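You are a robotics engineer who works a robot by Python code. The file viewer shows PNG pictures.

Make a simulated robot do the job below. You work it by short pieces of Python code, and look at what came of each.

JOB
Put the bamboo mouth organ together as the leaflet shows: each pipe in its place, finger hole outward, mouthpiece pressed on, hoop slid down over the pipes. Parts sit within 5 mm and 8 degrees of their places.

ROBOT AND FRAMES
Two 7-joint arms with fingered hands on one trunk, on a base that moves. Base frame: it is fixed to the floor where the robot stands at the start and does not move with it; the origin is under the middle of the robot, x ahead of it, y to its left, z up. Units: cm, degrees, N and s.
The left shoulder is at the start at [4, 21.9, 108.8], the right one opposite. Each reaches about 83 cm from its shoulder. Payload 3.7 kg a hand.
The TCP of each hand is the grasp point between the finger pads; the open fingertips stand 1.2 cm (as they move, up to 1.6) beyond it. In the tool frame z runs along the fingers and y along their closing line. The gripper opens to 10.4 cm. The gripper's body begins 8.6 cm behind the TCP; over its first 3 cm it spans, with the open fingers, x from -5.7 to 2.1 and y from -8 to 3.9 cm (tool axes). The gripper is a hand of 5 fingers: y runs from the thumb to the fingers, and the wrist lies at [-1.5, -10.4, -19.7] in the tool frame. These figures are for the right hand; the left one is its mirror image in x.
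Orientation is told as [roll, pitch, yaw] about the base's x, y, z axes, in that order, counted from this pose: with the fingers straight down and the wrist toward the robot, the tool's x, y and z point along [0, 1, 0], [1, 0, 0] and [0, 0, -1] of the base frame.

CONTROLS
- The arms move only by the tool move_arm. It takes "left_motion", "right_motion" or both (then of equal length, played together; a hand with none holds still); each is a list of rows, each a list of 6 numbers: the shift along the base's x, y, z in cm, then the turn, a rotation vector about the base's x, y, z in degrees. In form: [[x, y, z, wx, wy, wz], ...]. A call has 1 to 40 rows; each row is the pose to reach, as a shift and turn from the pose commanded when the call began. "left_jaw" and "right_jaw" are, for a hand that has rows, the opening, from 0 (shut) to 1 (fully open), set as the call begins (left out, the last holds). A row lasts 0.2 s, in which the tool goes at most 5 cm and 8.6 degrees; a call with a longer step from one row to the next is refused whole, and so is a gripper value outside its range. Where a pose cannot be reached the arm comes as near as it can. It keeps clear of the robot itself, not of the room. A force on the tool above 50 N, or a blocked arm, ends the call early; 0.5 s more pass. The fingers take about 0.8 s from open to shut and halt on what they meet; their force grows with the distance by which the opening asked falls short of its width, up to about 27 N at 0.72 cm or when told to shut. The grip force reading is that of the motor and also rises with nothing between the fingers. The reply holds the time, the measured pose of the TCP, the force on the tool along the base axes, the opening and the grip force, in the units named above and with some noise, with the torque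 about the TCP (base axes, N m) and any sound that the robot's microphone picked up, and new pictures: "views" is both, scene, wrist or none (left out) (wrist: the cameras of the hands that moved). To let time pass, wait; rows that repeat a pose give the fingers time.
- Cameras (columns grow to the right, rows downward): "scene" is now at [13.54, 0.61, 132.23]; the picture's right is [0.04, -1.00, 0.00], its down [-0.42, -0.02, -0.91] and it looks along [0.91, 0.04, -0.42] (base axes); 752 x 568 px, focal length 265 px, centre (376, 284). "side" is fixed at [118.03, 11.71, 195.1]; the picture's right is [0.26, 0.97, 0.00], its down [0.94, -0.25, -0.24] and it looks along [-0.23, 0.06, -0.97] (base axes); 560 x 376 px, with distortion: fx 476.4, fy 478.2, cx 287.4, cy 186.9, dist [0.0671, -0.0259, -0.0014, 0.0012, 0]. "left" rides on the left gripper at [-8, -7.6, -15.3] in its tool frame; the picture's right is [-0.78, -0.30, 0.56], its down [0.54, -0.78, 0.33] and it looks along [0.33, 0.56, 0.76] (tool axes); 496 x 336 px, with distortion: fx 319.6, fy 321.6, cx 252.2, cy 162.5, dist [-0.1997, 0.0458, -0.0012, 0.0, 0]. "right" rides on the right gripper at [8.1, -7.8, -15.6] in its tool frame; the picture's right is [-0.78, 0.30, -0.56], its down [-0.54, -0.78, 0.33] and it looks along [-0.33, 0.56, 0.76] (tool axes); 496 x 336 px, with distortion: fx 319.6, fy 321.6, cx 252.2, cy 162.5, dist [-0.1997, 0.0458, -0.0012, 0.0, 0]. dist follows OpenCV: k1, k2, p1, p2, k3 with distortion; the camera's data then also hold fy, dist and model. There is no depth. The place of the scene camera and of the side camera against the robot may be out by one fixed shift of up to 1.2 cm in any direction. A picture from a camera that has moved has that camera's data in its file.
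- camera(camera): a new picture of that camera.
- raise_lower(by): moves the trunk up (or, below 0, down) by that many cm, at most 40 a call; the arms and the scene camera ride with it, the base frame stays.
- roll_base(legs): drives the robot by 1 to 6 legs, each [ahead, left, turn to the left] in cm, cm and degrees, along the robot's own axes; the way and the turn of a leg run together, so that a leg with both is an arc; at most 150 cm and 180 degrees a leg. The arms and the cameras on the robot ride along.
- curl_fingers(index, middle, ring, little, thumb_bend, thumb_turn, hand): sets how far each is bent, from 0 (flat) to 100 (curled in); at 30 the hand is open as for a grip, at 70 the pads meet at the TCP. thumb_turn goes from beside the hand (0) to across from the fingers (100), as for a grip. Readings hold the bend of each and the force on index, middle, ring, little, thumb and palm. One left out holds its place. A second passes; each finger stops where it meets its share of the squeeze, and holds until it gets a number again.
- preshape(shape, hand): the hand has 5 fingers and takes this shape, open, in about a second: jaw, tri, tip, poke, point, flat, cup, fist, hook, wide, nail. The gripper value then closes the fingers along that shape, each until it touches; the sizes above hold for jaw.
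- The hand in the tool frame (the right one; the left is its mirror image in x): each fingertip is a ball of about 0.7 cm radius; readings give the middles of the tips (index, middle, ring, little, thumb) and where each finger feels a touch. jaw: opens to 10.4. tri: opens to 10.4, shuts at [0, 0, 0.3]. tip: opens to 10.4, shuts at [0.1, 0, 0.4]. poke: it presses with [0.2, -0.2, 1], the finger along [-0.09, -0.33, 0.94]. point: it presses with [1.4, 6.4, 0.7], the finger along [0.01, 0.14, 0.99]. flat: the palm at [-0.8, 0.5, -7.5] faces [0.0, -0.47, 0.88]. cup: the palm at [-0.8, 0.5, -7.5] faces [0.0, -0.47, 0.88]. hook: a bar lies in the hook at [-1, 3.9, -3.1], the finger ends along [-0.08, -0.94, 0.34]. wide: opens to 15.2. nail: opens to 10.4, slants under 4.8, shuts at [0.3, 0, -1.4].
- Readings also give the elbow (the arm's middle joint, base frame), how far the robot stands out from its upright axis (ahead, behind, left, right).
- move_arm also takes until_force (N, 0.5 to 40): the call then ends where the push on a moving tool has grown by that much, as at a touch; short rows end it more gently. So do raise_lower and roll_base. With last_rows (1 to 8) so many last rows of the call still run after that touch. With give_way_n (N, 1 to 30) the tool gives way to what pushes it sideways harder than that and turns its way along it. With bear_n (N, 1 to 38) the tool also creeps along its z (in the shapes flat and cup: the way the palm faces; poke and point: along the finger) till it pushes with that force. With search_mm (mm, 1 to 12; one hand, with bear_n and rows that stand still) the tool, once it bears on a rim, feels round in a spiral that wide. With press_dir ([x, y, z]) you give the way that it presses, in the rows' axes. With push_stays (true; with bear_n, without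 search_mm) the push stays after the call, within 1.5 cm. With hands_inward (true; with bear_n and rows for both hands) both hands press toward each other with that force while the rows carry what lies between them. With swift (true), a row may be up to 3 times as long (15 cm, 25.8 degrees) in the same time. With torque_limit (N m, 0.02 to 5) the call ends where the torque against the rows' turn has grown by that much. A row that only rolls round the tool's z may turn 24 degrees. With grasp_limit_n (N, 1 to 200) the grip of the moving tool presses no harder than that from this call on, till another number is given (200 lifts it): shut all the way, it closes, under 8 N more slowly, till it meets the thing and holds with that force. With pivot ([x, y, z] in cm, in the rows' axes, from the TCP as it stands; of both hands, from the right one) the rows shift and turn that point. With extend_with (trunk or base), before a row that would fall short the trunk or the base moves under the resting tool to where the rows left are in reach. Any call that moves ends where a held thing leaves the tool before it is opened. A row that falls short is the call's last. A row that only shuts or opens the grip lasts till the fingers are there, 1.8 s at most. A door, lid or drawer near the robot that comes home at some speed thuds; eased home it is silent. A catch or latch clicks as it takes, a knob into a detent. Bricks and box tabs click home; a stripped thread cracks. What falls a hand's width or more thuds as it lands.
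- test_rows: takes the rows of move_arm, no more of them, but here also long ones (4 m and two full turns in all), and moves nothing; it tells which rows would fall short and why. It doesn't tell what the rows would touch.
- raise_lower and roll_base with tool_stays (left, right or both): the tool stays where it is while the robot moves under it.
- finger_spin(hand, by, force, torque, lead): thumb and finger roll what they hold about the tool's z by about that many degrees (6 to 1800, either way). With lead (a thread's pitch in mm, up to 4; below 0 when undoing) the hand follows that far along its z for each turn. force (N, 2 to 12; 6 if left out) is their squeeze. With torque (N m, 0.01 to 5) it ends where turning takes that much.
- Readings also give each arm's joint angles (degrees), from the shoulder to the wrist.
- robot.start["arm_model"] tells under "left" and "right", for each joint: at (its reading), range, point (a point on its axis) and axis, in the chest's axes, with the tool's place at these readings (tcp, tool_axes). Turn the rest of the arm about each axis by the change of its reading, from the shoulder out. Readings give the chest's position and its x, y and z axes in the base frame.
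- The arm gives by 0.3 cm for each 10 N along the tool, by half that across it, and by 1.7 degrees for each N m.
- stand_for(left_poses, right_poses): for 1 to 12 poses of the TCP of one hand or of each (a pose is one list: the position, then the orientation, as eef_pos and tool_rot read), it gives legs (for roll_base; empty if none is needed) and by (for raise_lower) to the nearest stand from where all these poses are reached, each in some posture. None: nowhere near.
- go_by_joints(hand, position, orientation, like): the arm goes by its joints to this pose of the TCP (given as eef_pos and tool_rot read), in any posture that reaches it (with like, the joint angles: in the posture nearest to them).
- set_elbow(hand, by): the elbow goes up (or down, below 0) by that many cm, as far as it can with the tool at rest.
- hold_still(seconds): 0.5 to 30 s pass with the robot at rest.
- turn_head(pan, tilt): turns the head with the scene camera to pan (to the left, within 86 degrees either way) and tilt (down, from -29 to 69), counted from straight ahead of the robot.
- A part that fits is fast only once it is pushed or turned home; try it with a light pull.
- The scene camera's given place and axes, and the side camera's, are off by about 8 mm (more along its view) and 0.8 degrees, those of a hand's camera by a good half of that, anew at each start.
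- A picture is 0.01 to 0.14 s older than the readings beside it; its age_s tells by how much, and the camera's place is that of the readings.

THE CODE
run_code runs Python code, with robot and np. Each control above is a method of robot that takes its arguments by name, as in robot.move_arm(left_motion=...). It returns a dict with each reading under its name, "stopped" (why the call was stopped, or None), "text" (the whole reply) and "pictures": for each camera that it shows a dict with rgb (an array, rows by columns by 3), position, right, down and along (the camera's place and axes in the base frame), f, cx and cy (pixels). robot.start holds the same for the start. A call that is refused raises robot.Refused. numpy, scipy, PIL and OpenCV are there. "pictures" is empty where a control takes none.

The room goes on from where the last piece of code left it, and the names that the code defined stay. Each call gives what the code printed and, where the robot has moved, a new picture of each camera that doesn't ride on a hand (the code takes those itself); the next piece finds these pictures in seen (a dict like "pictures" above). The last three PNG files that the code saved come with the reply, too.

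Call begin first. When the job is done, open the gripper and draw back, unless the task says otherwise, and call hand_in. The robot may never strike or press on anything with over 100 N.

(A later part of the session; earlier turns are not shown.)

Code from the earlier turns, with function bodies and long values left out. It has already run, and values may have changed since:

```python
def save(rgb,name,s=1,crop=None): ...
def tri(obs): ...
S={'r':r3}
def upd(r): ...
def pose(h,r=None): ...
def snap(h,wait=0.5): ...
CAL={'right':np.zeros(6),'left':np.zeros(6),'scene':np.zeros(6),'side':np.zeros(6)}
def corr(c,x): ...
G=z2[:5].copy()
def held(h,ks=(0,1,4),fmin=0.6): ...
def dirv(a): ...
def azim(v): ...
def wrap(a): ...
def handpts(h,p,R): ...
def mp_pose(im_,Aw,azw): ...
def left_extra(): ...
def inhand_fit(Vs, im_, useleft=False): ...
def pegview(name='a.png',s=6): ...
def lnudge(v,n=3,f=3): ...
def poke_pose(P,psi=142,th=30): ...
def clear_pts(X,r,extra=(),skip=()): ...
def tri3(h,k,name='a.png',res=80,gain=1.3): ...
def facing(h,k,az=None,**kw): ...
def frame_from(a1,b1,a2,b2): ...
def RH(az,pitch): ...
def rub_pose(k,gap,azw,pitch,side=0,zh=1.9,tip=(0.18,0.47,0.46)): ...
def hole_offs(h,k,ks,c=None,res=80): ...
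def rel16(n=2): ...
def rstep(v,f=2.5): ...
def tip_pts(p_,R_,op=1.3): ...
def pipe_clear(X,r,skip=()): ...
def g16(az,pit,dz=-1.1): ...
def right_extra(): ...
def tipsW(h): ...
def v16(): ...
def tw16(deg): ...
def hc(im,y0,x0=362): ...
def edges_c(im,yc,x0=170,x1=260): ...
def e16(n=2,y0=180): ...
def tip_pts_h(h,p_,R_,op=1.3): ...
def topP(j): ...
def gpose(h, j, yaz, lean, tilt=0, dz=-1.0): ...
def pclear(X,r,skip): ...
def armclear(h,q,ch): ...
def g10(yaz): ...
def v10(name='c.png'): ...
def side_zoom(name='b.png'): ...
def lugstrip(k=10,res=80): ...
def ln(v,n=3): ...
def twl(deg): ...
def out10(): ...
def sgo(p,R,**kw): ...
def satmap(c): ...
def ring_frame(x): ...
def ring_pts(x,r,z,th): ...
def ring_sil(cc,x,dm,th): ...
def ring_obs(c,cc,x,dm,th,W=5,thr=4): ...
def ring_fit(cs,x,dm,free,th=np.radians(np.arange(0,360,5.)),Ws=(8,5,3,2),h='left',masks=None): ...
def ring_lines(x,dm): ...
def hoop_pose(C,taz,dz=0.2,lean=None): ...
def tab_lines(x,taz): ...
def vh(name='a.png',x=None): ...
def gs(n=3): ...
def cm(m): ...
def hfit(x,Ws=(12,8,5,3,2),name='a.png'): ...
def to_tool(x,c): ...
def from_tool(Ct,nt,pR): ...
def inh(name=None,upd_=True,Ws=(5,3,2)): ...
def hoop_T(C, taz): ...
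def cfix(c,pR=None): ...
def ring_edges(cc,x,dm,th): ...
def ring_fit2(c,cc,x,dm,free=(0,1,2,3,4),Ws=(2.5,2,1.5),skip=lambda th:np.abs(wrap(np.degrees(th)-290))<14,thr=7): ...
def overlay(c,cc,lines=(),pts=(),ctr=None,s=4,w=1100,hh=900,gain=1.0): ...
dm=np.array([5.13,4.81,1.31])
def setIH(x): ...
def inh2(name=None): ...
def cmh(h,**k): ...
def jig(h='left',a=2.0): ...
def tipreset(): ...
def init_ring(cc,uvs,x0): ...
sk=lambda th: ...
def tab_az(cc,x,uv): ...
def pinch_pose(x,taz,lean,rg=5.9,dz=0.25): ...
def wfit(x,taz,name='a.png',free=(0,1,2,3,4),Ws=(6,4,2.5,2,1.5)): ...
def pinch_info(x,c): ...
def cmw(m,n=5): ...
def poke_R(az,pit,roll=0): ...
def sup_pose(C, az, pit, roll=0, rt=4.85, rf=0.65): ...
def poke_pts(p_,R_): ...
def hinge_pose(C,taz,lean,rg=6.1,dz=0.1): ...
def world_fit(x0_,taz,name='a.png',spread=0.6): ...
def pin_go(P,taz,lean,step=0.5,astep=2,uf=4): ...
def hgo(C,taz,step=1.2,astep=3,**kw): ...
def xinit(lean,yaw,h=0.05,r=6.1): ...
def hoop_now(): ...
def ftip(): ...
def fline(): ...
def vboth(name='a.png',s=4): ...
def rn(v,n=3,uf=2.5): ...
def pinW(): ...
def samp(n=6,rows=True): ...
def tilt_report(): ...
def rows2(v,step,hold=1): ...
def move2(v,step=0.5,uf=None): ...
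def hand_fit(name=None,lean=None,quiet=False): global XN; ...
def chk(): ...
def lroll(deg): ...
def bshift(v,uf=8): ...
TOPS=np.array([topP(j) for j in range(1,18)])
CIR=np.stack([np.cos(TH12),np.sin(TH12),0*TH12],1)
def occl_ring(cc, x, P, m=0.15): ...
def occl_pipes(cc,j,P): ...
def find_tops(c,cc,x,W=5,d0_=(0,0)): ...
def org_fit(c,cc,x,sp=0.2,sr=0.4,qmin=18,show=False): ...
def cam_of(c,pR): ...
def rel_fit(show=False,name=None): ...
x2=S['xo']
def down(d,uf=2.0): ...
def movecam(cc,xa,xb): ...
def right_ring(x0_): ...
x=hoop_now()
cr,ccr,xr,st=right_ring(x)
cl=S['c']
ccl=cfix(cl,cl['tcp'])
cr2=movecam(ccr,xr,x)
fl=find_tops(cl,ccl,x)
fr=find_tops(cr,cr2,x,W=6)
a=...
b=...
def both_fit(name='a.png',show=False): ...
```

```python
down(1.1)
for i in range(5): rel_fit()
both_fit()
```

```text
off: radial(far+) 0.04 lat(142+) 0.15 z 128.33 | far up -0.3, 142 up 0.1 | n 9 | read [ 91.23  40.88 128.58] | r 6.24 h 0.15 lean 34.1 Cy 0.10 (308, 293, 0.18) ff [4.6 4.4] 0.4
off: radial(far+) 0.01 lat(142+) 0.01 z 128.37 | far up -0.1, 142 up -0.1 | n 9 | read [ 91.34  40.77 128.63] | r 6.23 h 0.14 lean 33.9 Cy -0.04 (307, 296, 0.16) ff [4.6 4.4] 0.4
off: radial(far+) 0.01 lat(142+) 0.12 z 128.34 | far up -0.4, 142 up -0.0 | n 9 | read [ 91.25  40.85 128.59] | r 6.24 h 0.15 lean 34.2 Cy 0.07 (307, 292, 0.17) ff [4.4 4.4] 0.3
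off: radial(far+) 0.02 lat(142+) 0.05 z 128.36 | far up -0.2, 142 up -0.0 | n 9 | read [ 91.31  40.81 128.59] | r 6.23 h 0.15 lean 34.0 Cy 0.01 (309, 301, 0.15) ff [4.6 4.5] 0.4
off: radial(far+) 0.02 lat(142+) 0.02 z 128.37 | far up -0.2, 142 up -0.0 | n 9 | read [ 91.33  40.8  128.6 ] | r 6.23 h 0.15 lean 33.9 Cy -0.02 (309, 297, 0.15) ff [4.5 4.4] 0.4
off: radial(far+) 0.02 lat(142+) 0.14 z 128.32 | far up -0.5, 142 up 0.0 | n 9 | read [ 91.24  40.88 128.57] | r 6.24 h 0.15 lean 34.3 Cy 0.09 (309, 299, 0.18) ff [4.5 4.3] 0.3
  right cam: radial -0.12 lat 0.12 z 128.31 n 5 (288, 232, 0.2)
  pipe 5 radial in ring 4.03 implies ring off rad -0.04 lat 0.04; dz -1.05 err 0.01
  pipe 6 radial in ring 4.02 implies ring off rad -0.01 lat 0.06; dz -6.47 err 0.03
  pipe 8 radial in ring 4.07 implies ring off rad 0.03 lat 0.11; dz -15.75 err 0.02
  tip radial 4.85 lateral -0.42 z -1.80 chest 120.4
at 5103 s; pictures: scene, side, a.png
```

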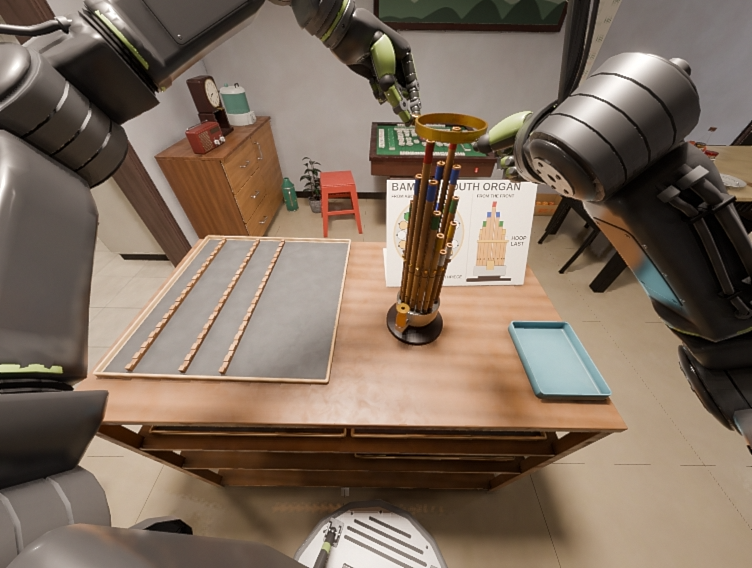

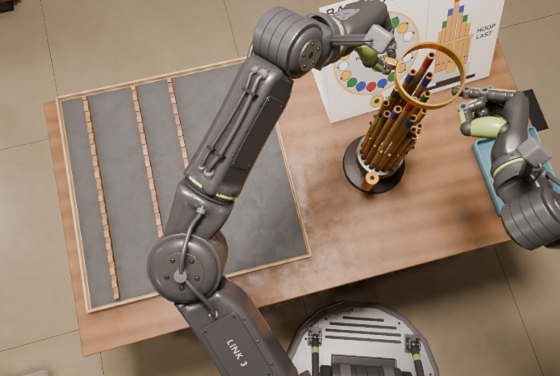

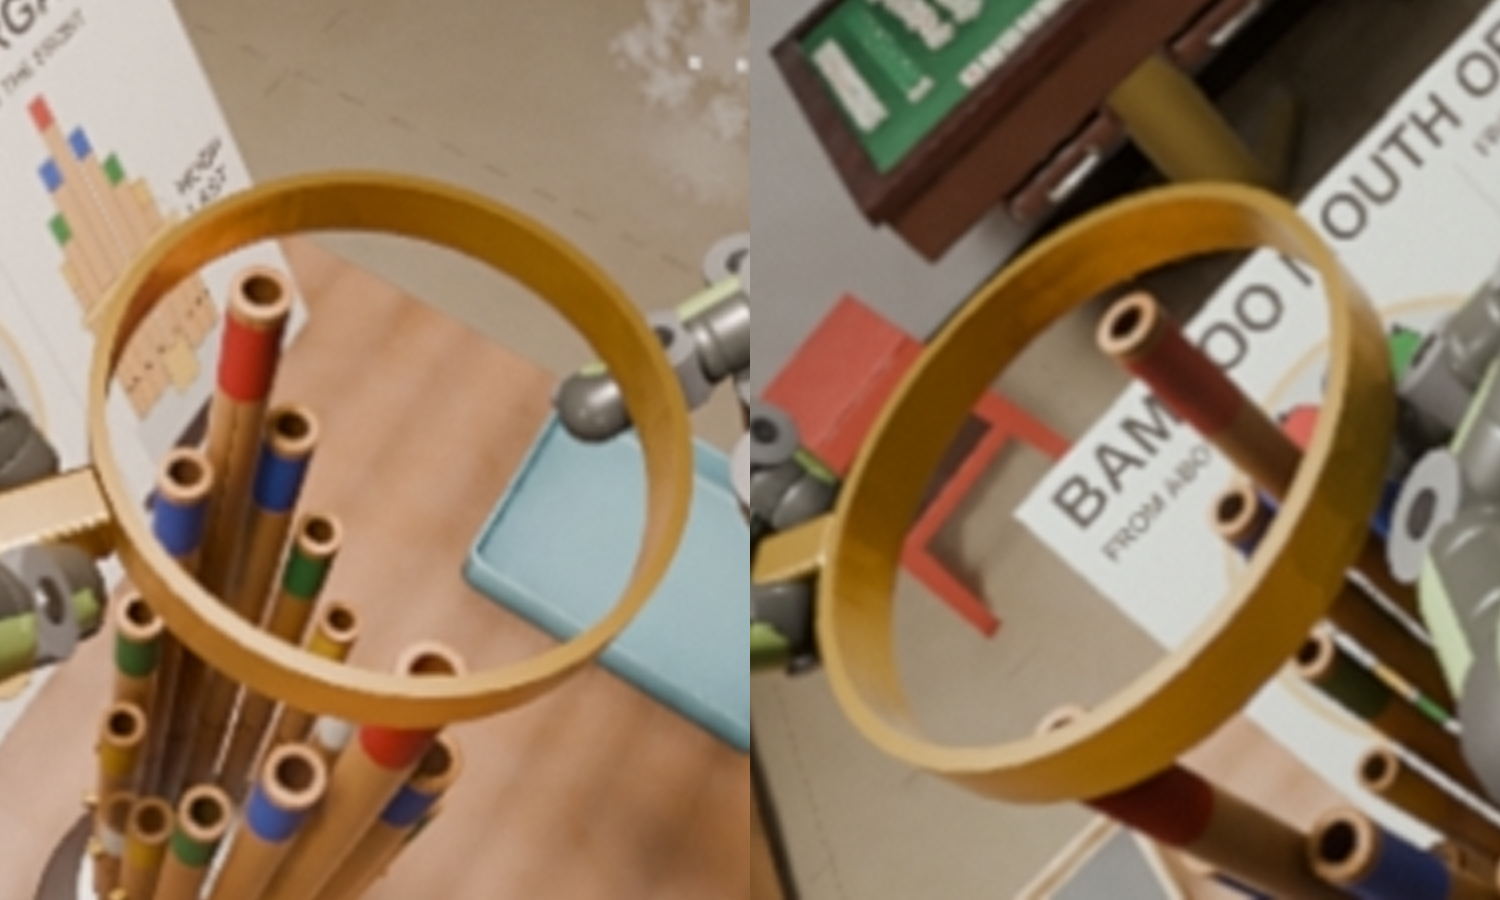

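```python
def okhold(tl=2.0):
    h=S['hf'];n=ring_frame(S['xo'])[1][:,2]
    return h['st'][1]>200 and abs(h['h'])<0.35 and 5.9<h['r']<6.5 and np.degrees(np.arccos(n[2]))<tl and held('left',(0,4),3) and S['r']['right_finger forces'][0]>0.12
for d in (0.55,0.5):
    down(d);rel_fit()
    if not okhold(): print('check');break
both_fit()
```

```text
off: radial(far+) 0.02 lat(142+) 0.12 z 127.79 | far up -0.3, 142 up 0.1 | n 9 | read [ 91.38  40.81 127.99] | r 6.23 h 0.15 lean 34.1 Cy 0.10 (309, 302, 0.17) ff [4.5 4.3] 0.2
off: radial(far+) 0.02 lat(142+) 0.12 z 127.29 | far up 0.1, 142 up 0.1 | n 9 | read [ 91.32  40.82 127.5 ] | r 6.24 h 0.15 lean 33.7 Cy 0.08 (304, 292, 0.16) ff [4.5 4.4] 0.3
off: radial(far+) 0.04 lat(142+) 0.02 z 127.34 | far up 0.4, 142 up 0.1 | n 9 | read [ 91.4   40.75 127.52] | r 6.23 h 0.16 lean 33.4 Cy -0.02 (303, 293, 0.16) ff [4.5 4.3] 0.5
  right cam: radial -0.13 lat 0.16 z 127.28 n 5 (289, 241, 0.24)
  pipe 5 radial in ring 4.09 implies ring off rad -0.01 lat -0.02; dz -0.07 err 0.03
  pipe 6 radial in ring 4.11 implies ring off rad -0.00 lat -0.04; dz -5.55 err 0.03
  pipe 8 radial in ring 4.10 implies ring off rad 0.03 lat 0.01; dz -14.99 err 0.05
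  tip radial 4.92 lateral -0.19 z -1.61 chest 119.53
at 5108 s; pictures: scene, side, a.png
```

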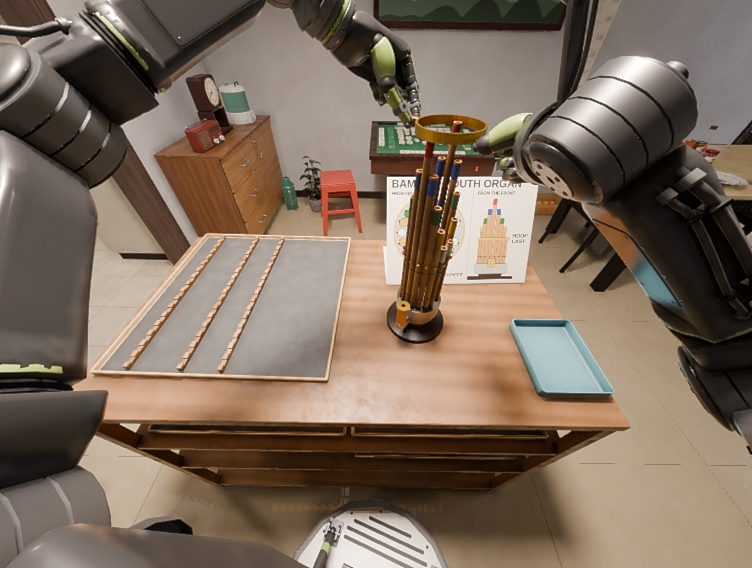

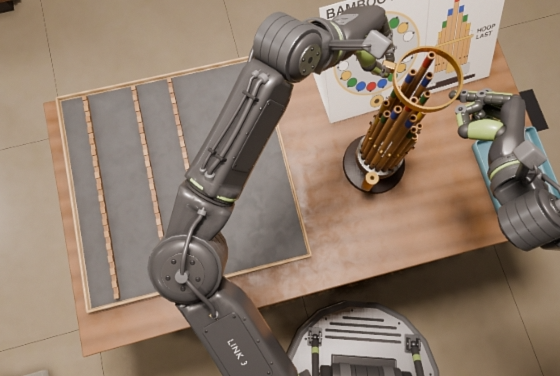

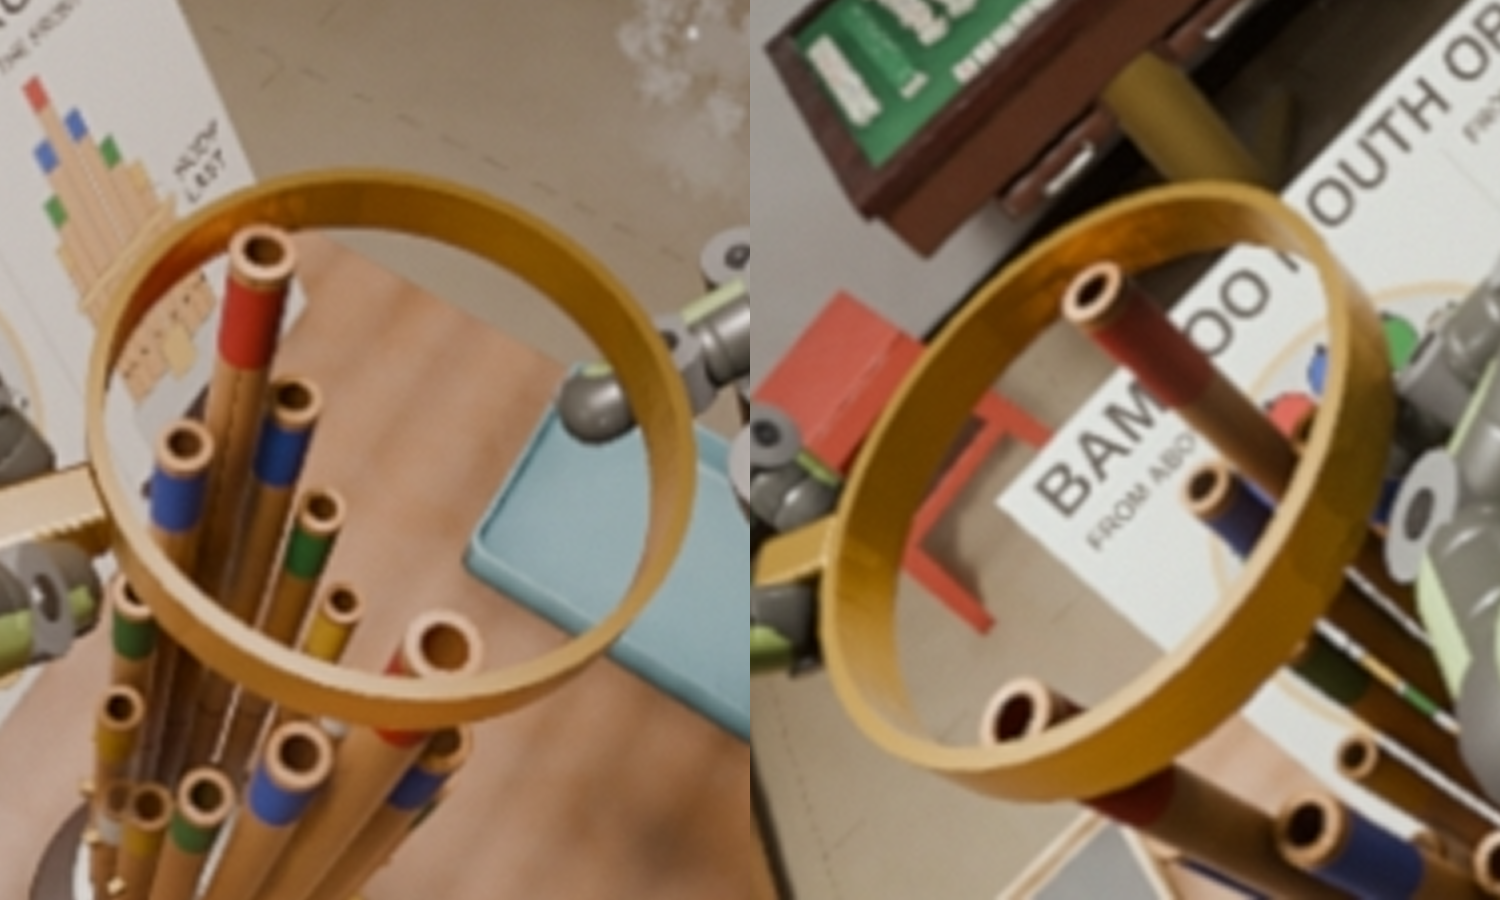

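```python
for d in (1.4,1.4,1.5):
    down(d);rel_fit()
    if not okhold(): print('check');break
both_fit()
```

```text
off: radial(far+) 0.01 lat(142+) 0.01 z 125.95 | far up 0.1, 142 up 0.2 | n 9 | read [ 91.3   40.77 126.19] | r 6.24 h 0.16 lean 33.7 Cy 0.05 (299, 281, 0.17) ff [4.4 4.3] 0.5
off: radial(far+) 0.05 lat(142+) 0.07 z 124.52 | far up -0.2, 142 up 0.2 | n 9 | read [ 91.4   40.89 124.76] | r 6.23 h 0.16 lean 34.0 Cy 0.07 (293, 280, 0.17) ff [4.5 4.5] 0.5
off: radial(far+) -0.00 lat(142+) 0.03 z 123.02 | far up 0.1, 142 up 0.2 | n 10 | read [ 91.3   40.68 123.25] | r 6.24 h 0.17 lean 33.7 Cy 0.02 (294, 281, 0.17) ff [4.5 4.3] 0.3
off: radial(far+) -0.00 lat(142+) 0.03 z 123.00 | far up 0.1, 142 up 0.2 | n 10 | read [ 91.3   40.67 123.24] | r 6.24 h 0.17 lean 33.7 Cy 0.03 (294, 282, 0.18) ff [4.5 4.4] 0.3
  right cam: radial -0.15 lat 0.12 z 122.96 n 7 (260, 208, 0.25)
  pipe 4 radial in ring 4.07 implies ring off rad -0.03 lat 0.02; dz -1.17 err 0.01
  pipe 5 radial in ring 4.06 implies ring off rad -0.06 lat 0.01; dz 4.30 err 0.00
  pipe 6 radial in ring 4.07 implies ring off rad -0.04 lat -0.01; dz -1.18 err 0.00
  pipe 13 radial in ring 4.10 implies ring off rad 0.02 lat 0.02; dz 4.27 err 0.00
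  tip radial 5.00 lateral -0.09 z -1.85 chest 114.98
at 5115 s; pictures: scene, side, a.png
```

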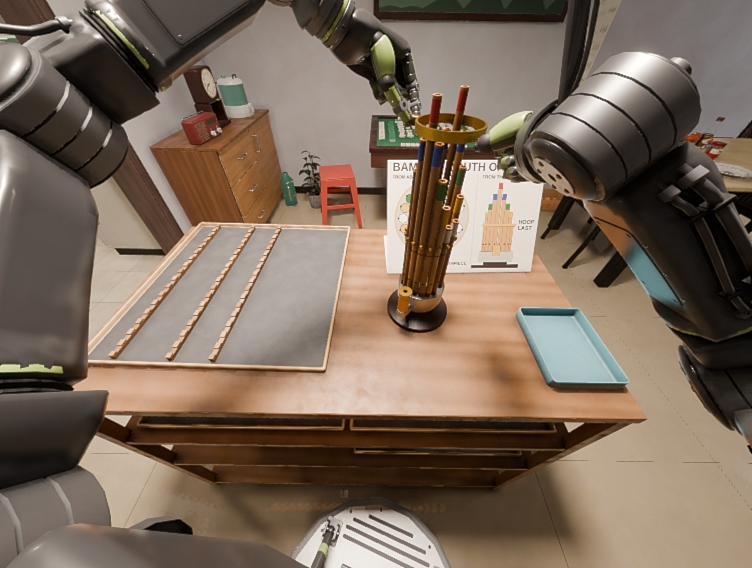

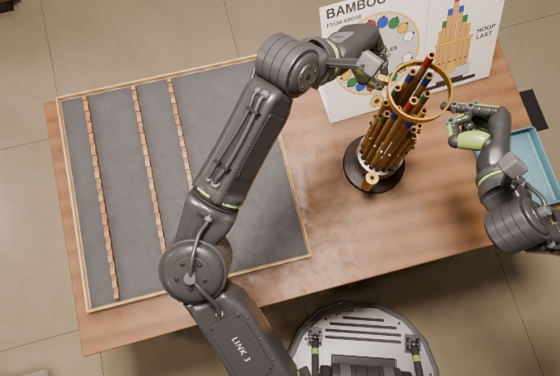

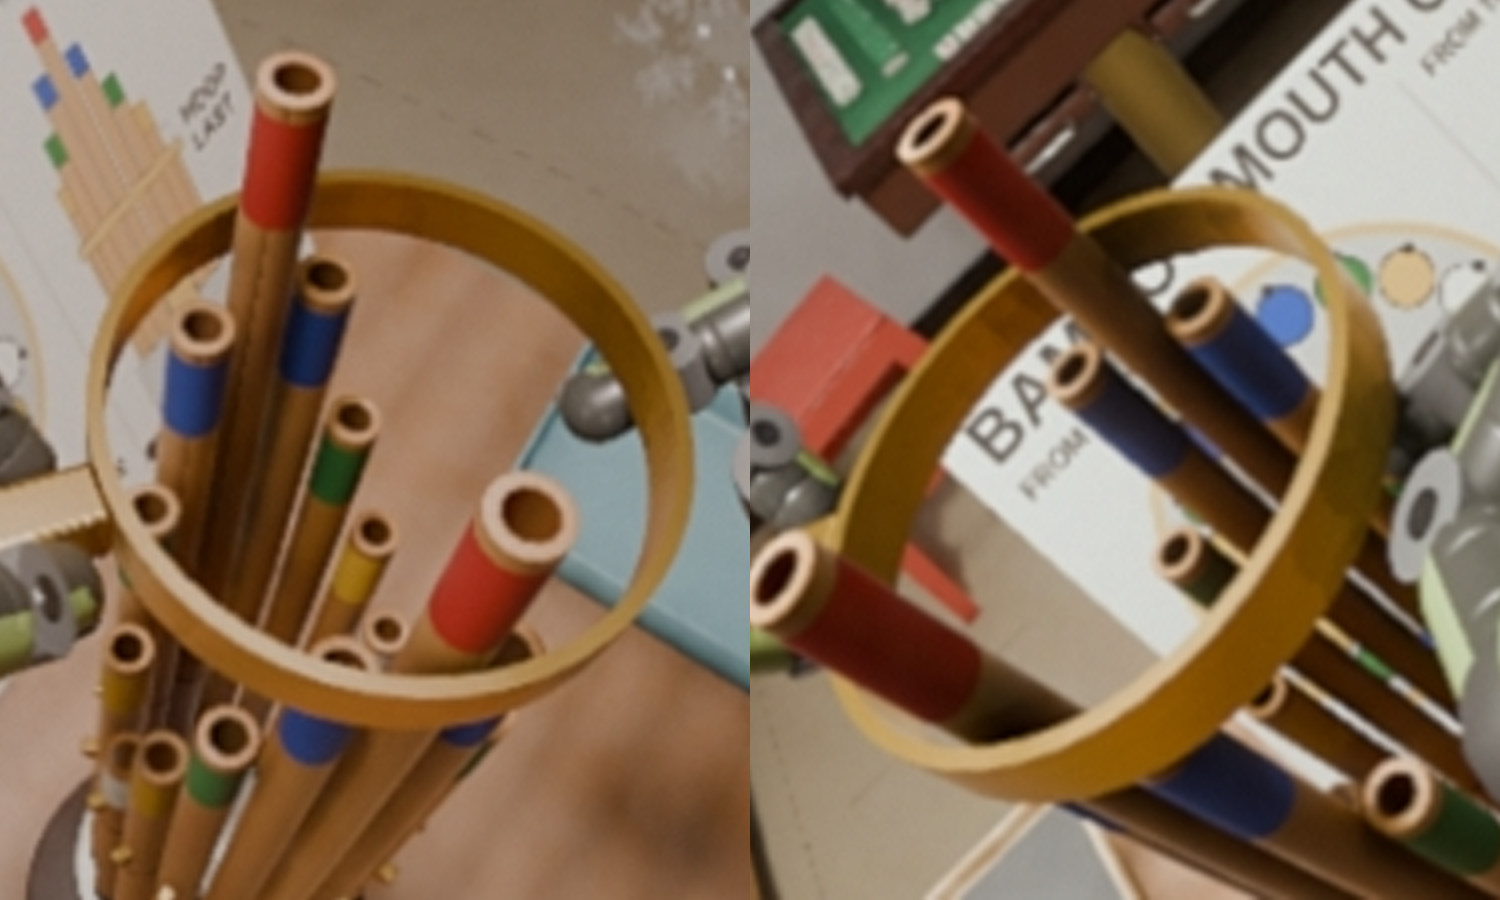

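```python
pl,Rl=pose('left'); Y,s_=handpts('left',pl,Rl)
dz=105.9-hoop_now()[2]
for y,r_ in zip(Y,s_): print('L radial %.1f az %.0f z_end %.1f r %.1f'%(np.hypot(*(y[:2]-G[:2])),azim(y-[G[0],G[1],0])%360,y[2]+dz,r_))
for y in tipsW('left'): print('Ltip radial %.1f az %.0f z_end %.1f'%(np.hypot(*(y[:2]-G[:2])),azim(y-[G[0],G[1],0])%360,y[2]+dz))
for y in tipsW('right'): print('Rtip radial %.1f az %.0f z_end %.1f'%(np.hypot(*(y[:2]-G[:2])),azim(y-[G[0],G[1],0])%360,y[2]+dz))
for d in (0.65,0.5):
    down(d);rel_fit()
    if not okhold(): print('check');break
both_fit()
```

```text
L radial 5.9 az 227 z_end 106.4 r 0.9
L radial 7.3 az 229 z_end 105.4 r 0.9
L radial 6.4 az 241 z_end 106.1 r 0.9
L radial 7.3 az 214 z_end 108.1 r 1.1
L radial 8.8 az 216 z_end 107.1 r 1.1
L radial 8.8 az 214 z_end 110.7 r 1.2
L radial 10.6 az 217 z_end 109.5 r 1.2
L radial 12.4 az 224 z_end 108.7 r 1.3
L radial 13.7 az 229 z_end 108.3 r 1.3
L radial 8.4 az 254 z_end 108.4 r 1.3
L radial 10.6 az 260 z_end 111.4 r 2.0
L radial 10.9 az 236 z_end 113.7 r 2.2
L radial 14.4 az 236 z_end 111.3 r 2.2
L radial 14.4 az 250 z_end 114.6 r 4.0
L radial 17.6 az 260 z_end 117.8 r 4.0
L radial 21.5 az 265 z_end 121.6 r 5.5
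L radial 11.7 az 279 z_end 123.6 r 2.6
L radial 15.7 az 272 z_end 122.5 r 2.0
Ltip radial 6.4 az 225 z_end 106.1
Ltip radial 10.3 az 237 z_end 110.4
Ltip radial 12.1 az 238 z_end 110.2
Ltip radial 13.3 az 238 z_end 110.1
Ltip radial 6.6 az 246 z_end 106.1
Rtip radial 4.9 az 54 z_end 104.1
Rtip radial 9.7 az 39 z_end 105.4
Rtip radial 11.0 az 36 z_end 104.3
Rtip radial 12.2 az 35 z_end 103.4
Rtip radial 8.4 az 40 z_end 106.6
off: radial(far+) 0.04 lat(142+) 0.07 z 122.37 | far up 0.2, 142 up 0.1 | n 10 | read [ 91.37  40.83 122.6 ] | r 6.23 h 0.17 lean 33.6 Cy 0.05 (293, 279, 0.2) ff [4.4 4.5] 0.4
off: radial(far+) 0.07 lat(142+) 0.08 z 121.91 | far up 0.0, 142 up 0.2 | n 10 | read [ 91.4   40.84 122.19] | r 6.24 h 0.16 lean 33.8 Cy 0.07 (289, 268, 0.18) ff [4.4 4.5] 0.5
off: radial(far+) 0.06 lat(142+) 0.07 z 121.93 | far up 0.0, 142 up 0.2 | n 10 | read [ 91.4   40.84 122.21] | r 6.24 h 0.16 lean 33.8 Cy 0.07 (291, 274, 0.18) ff [4.5 4.4] 0.5
  right cam: radial -0.16 lat 0.22 z 121.79 n 6 (249, 194, 0.26)
  pipe 4 radial in ring 4.02 implies ring off rad 0.02 lat 0.05; dz -0.06 err 0.01
  pipe 5 radial in ring 4.02 implies ring off rad 0.03 lat 0.06; dz 5.39 err 0.04
  pipe 6 radial in ring 4.07 implies ring off rad 0.02 lat 0.02; dz -0.07 err 0.00
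  pipe 13 radial in ring 4.15 implies ring off rad 0.11 lat 0.06; dz 5.37 err 0.02
  tip radial 4.71 lateral -0.11 z -1.84 chest 114.1
at 5119 s; pictures: scene, side, a.png
```

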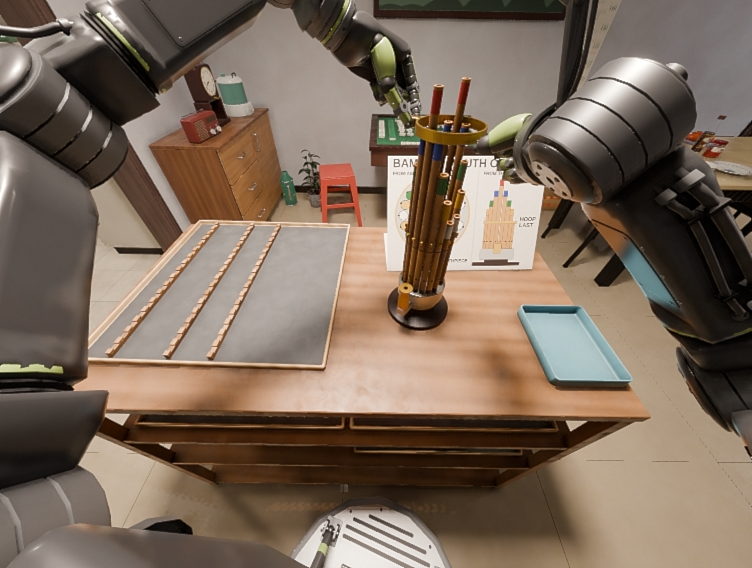

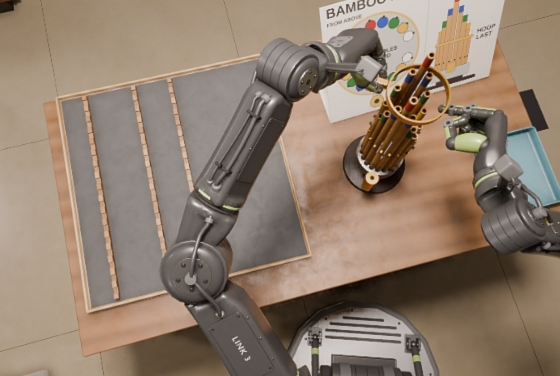

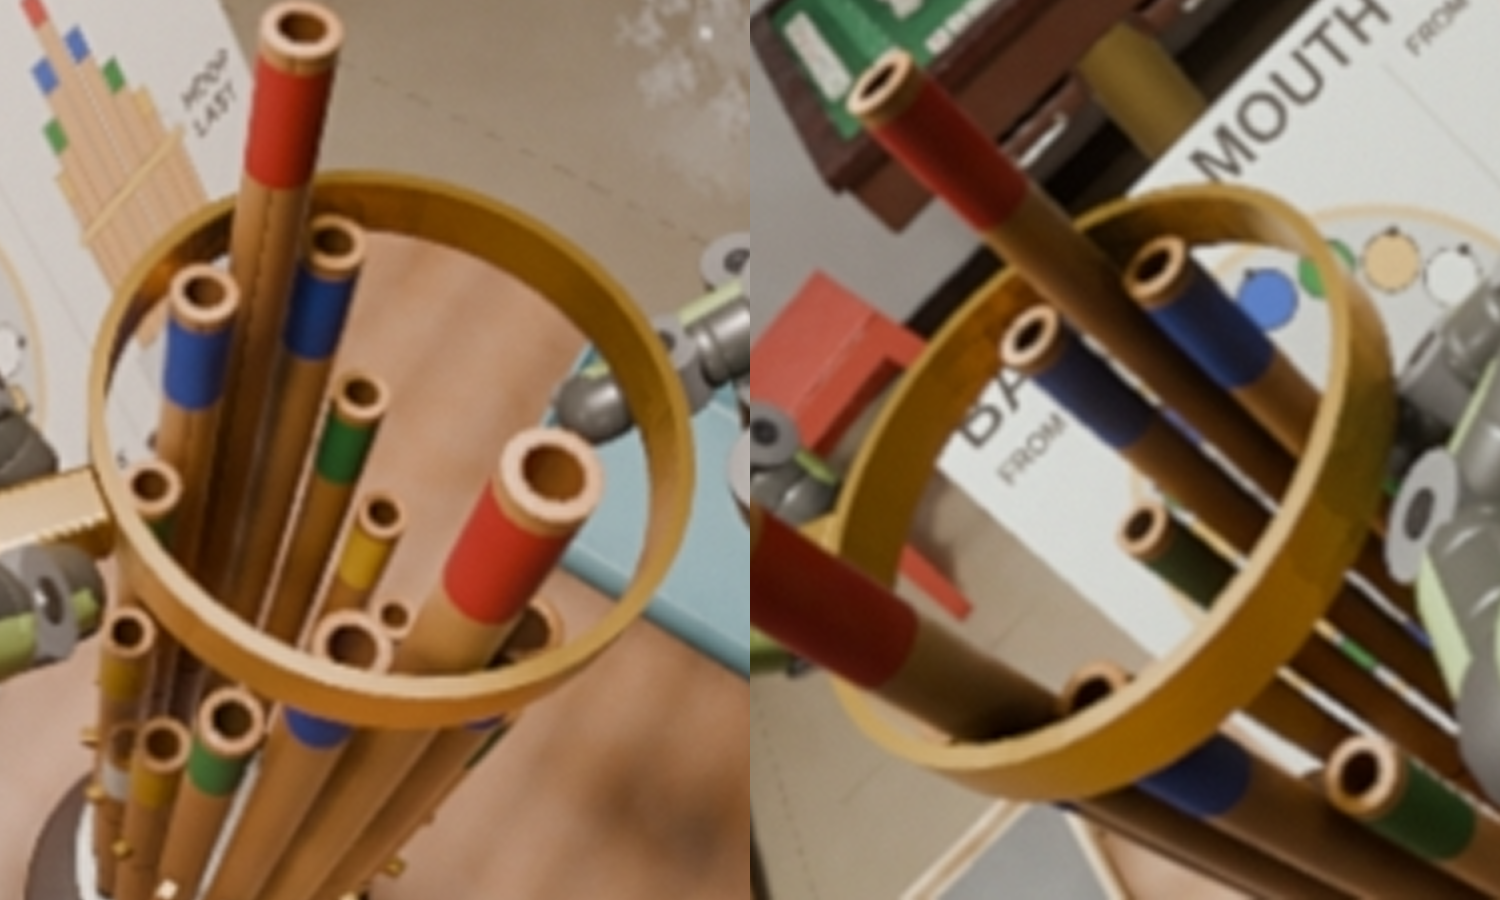

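```python
for d in (1.3,1.3,1.2):
    down(d);rel_fit()
    if not okhold(): print('check');break
both_fit()
```

```text
off: radial(far+) 0.08 lat(142+) 0.09 z 120.58 | far up 0.0, 142 up 0.1 | n 9 | read [ 91.35  40.73 120.86] | r 6.23 h 0.17 lean 33.9 Cy 0.06 (269, 245, 0.19) ff [4.6 4.3] 0.5
off: radial(far+) 0.09 lat(142+) 0.08 z 119.23 | far up 0.3, 142 up 0.2 | n 9 | read [ 91.33  40.8  119.38] | r 6.24 h 0.16 lean 33.6 Cy 0.05 (259, 226, 0.21) ff [4.5 4.3] 0.4
off: radial(far+) 0.04 lat(142+) 0.03 z 118.08 | far up 0.3, 142 up 2.5 | n 9 | read [ 91.36  40.71 118.38] | r 6.20 h 0.13 lean 33.5 Cy -0.03 (240, 224, 0.2) ff [4.4 4.5] 0.5
check
off: radial(far+) 0.04 lat(142+) 0.02 z 118.09 | far up 0.3, 142 up 2.5 | n 9 | read [ 91.36  40.7  118.38] | r 6.20 h 0.13 lean 33.5 Cy -0.03 (243, 222, 0.2) ff [4.4 4.3] 0.5
  right cam: radial -0.16 lat 0.11 z 118.08 n 8 (228, 184, 0.27)
  pipe 3 radial in ring 4.16 implies ring off rad -0.03 lat -0.08; dz -1.26 err 0.00
  pipe 4 radial in ring 4.11 implies ring off rad -0.05 lat -0.03; dz 3.75 err 0.01
  pipe 6 radial in ring 4.11 implies ring off rad -0.04 lat -0.05; dz 3.75 err 0.00
  pipe 7 radial in ring 4.13 implies ring off rad 0.01 lat -0.08; dz -1.23 err 0.01
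  tip radial 4.91 lateral -0.09 z -1.87 chest 110.4
at 5126 s; pictures: scene, side, a.png
```

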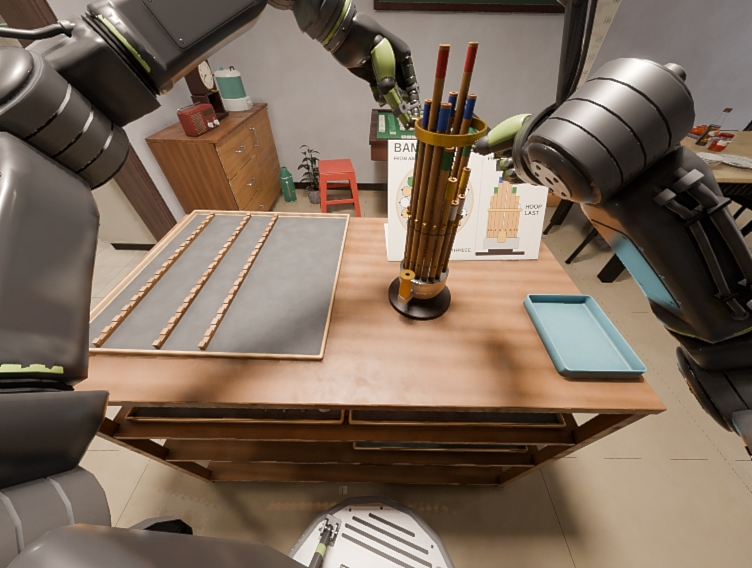

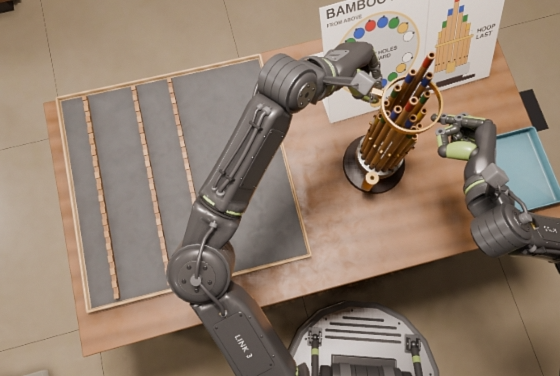

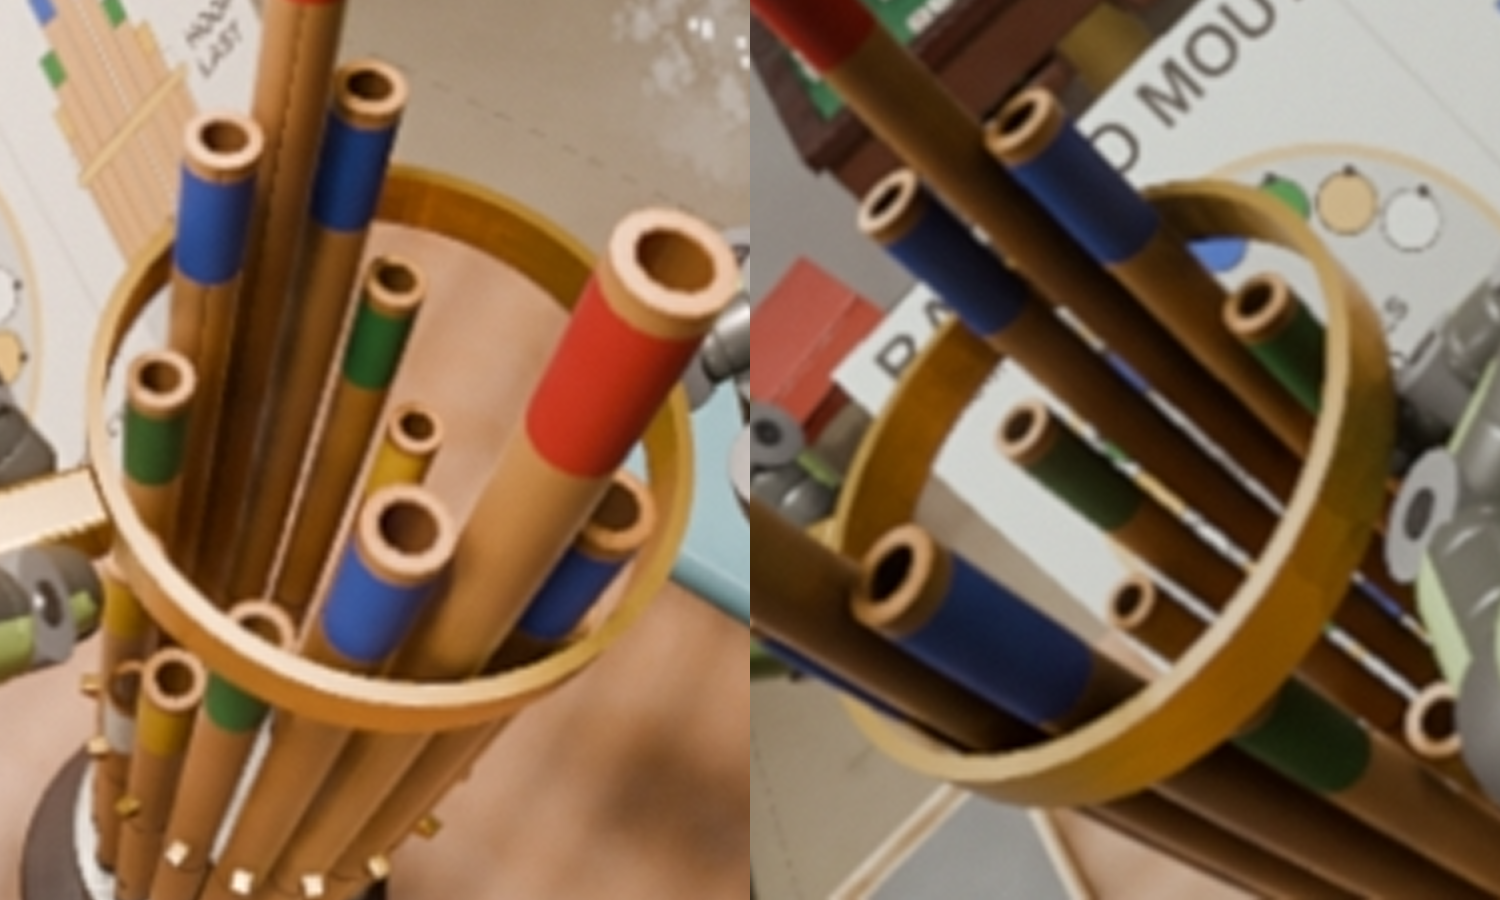

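```python
def okhold(tl=4.0):
    h=S['hf'];n=ring_frame(S['xo'])[1][:,2]
    return h['st'][1]>0.7*S['need'] and abs(h['h'])<0.35 and 5.9<h['r']<6.5 and np.degrees(np.arccos(n[2]))<tl and held('left',(0,4),3) and S['r']['right_finger forces'][0]>0.12
S['need']=190
for d in (0.55,0.5):
    down(d);rel_fit()
    if not okhold(): print('check');break
both_fit()
```

```text
off: radial(far+) 0.08 lat(142+) 0.09 z 117.53 | far up -0.5, 142 up 0.8 | n 8 | read [ 91.32  40.88 117.76] | r 6.24 h 0.10 lean 34.3 Cy 0.01 (228, 204, 0.22) ff [4.4 4.5] 0.3
off: radial(far+) 0.08 lat(142+) 0.08 z 117.04 | far up -0.1, 142 up 1.3 | n 7 | read [ 91.37  40.79 117.25] | r 6.22 h 0.12 lean 33.9 Cy 0.06 (226, 203, 0.21) ff [4.5 4.4] 0.4
off: radial(far+) 0.10 lat(142+) 0.10 z 116.99 | far up -0.1, 142 up 1.4 | n 8 | read [ 91.35  40.79 117.24] | r 6.23 h 0.12 lean 34.0 Cy 0.06 (226, 199, 0.21) ff [4.5 4.4] 0.5
  right cam: radial -0.09 lat 0.09 z 117.09 n 7 (243, 183, 0.3)
  pipe 3 radial in ring 4.09 implies ring off rad -0.01 lat -0.01; dz -0.19 err 0.01
  pipe 4 radial in ring 4.10 implies ring off rad -0.02 lat -0.01; dz 4.80 err 0.01
  pipe 6 radial in ring 4.10 implies ring off rad 0.01 lat -0.02; dz 4.81 err 0.00
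  pipe 7 radial in ring 4.11 implies ring off rad 0.02 lat -0.03; dz -0.19 err 0.01
  tip radial 4.80 lateral -0.15 z -1.89 chest 109.1
at 5131 s; pictures: scene, side, a.png
```

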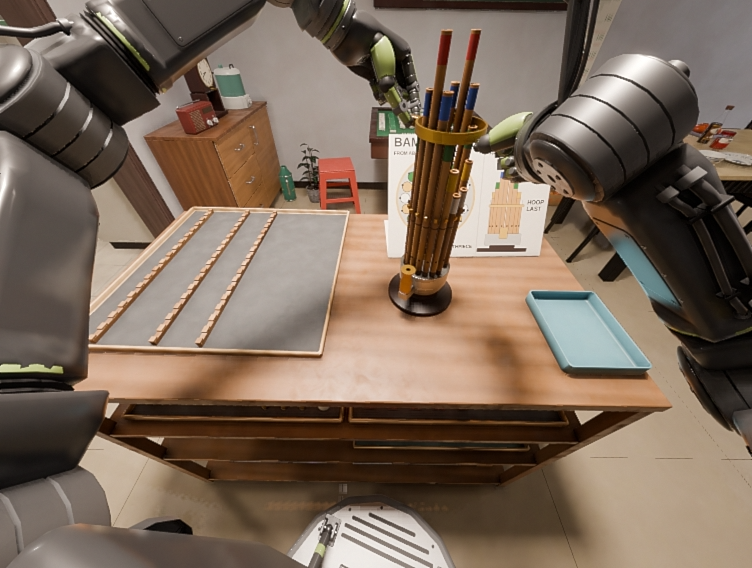

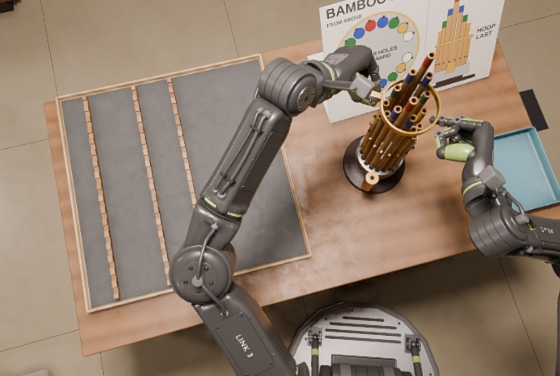

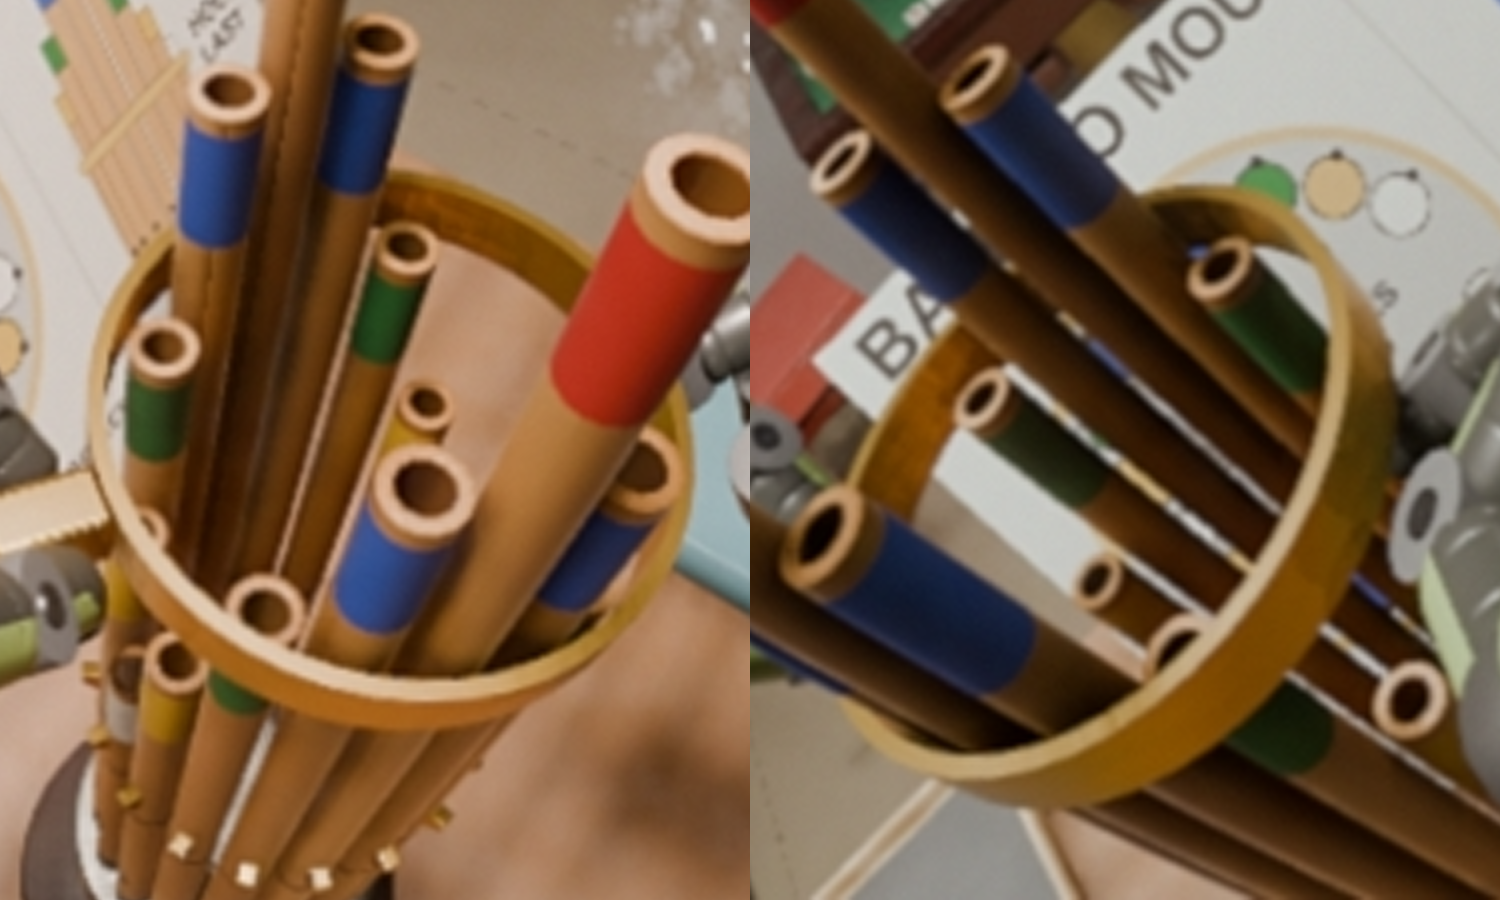

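```python
S['need']=180
for d in (0.9,0.9,0.8,0.8):
    down(d);rel_fit()
    if not okhold(): print('check');break
both_fit()
```

```text
off: radial(far+) 0.13 lat(142+) 0.11 z 116.08 | far up -0.0, 142 up 1.9 | n 8 | read [ 91.52  40.89 116.27] | r 6.22 h 0.15 lean 33.8 Cy 0.02 (217, 186, 0.22) ff [4.4 4.4] 0.4
off: radial(far+) 0.05 lat(142+) 0.10 z 115.27 | far up -0.6, 142 up 1.6 | n 6 | read [ 91.32  40.74 115.44] | r 6.22 h 0.13 lean 34.2 Cy 0.11 (211, 174, 0.24) ff [4.4 4.4] 0.2
off: radial(far+) 0.15 lat(142+) 0.08 z 114.42 | far up 0.4, 142 up 1.7 | n 7 | read [ 91.46  40.72 114.58] | r 6.22 h 0.17 lean 33.7 Cy 0.01 (197, 167, 0.22) ff [4.5 4.4] 0.5
off: radial(far+) 0.08 lat(142+) -0.16 z 113.86 | far up 0.7, 142 up 1.4 | n 6 | read [ 91.52  40.74 113.99] | r 6.20 h 0.14 lean 33.1 Cy -0.14 (193, 167, 0.25) ff [4.4 4.4] 0.4
off: radial(far+) 0.10 lat(142+) -0.06 z 113.77 | far up 0.6, 142 up 1.3 | n 6 | read [ 91.48  40.77 113.98] | r 6.20 h 0.15 lean 33.1 Cy -0.08 (198, 173, 0.21) ff [4.5 4.3] 0.5
  right cam: radial -0.19 lat 0.06 z 113.71 n 8 (221, 177, 0.25)
  pipe 3 radial in ring 4.18 implies ring off rad 0.02 lat -0.13; dz 3.16 err 0.01
  pipe 6 radial in ring 4.19 implies ring off rad 0.03 lat -0.12; dz 8.15 err 0.01
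  pipe 7 radial in ring 4.19 implies ring off rad 0.04 lat -0.12; dz 3.14 err 0.01
  tip radial 4.80 lateral -0.02 z -1.88 chest 105.72
at 5139 s; pictures: scene, side, a.png
```

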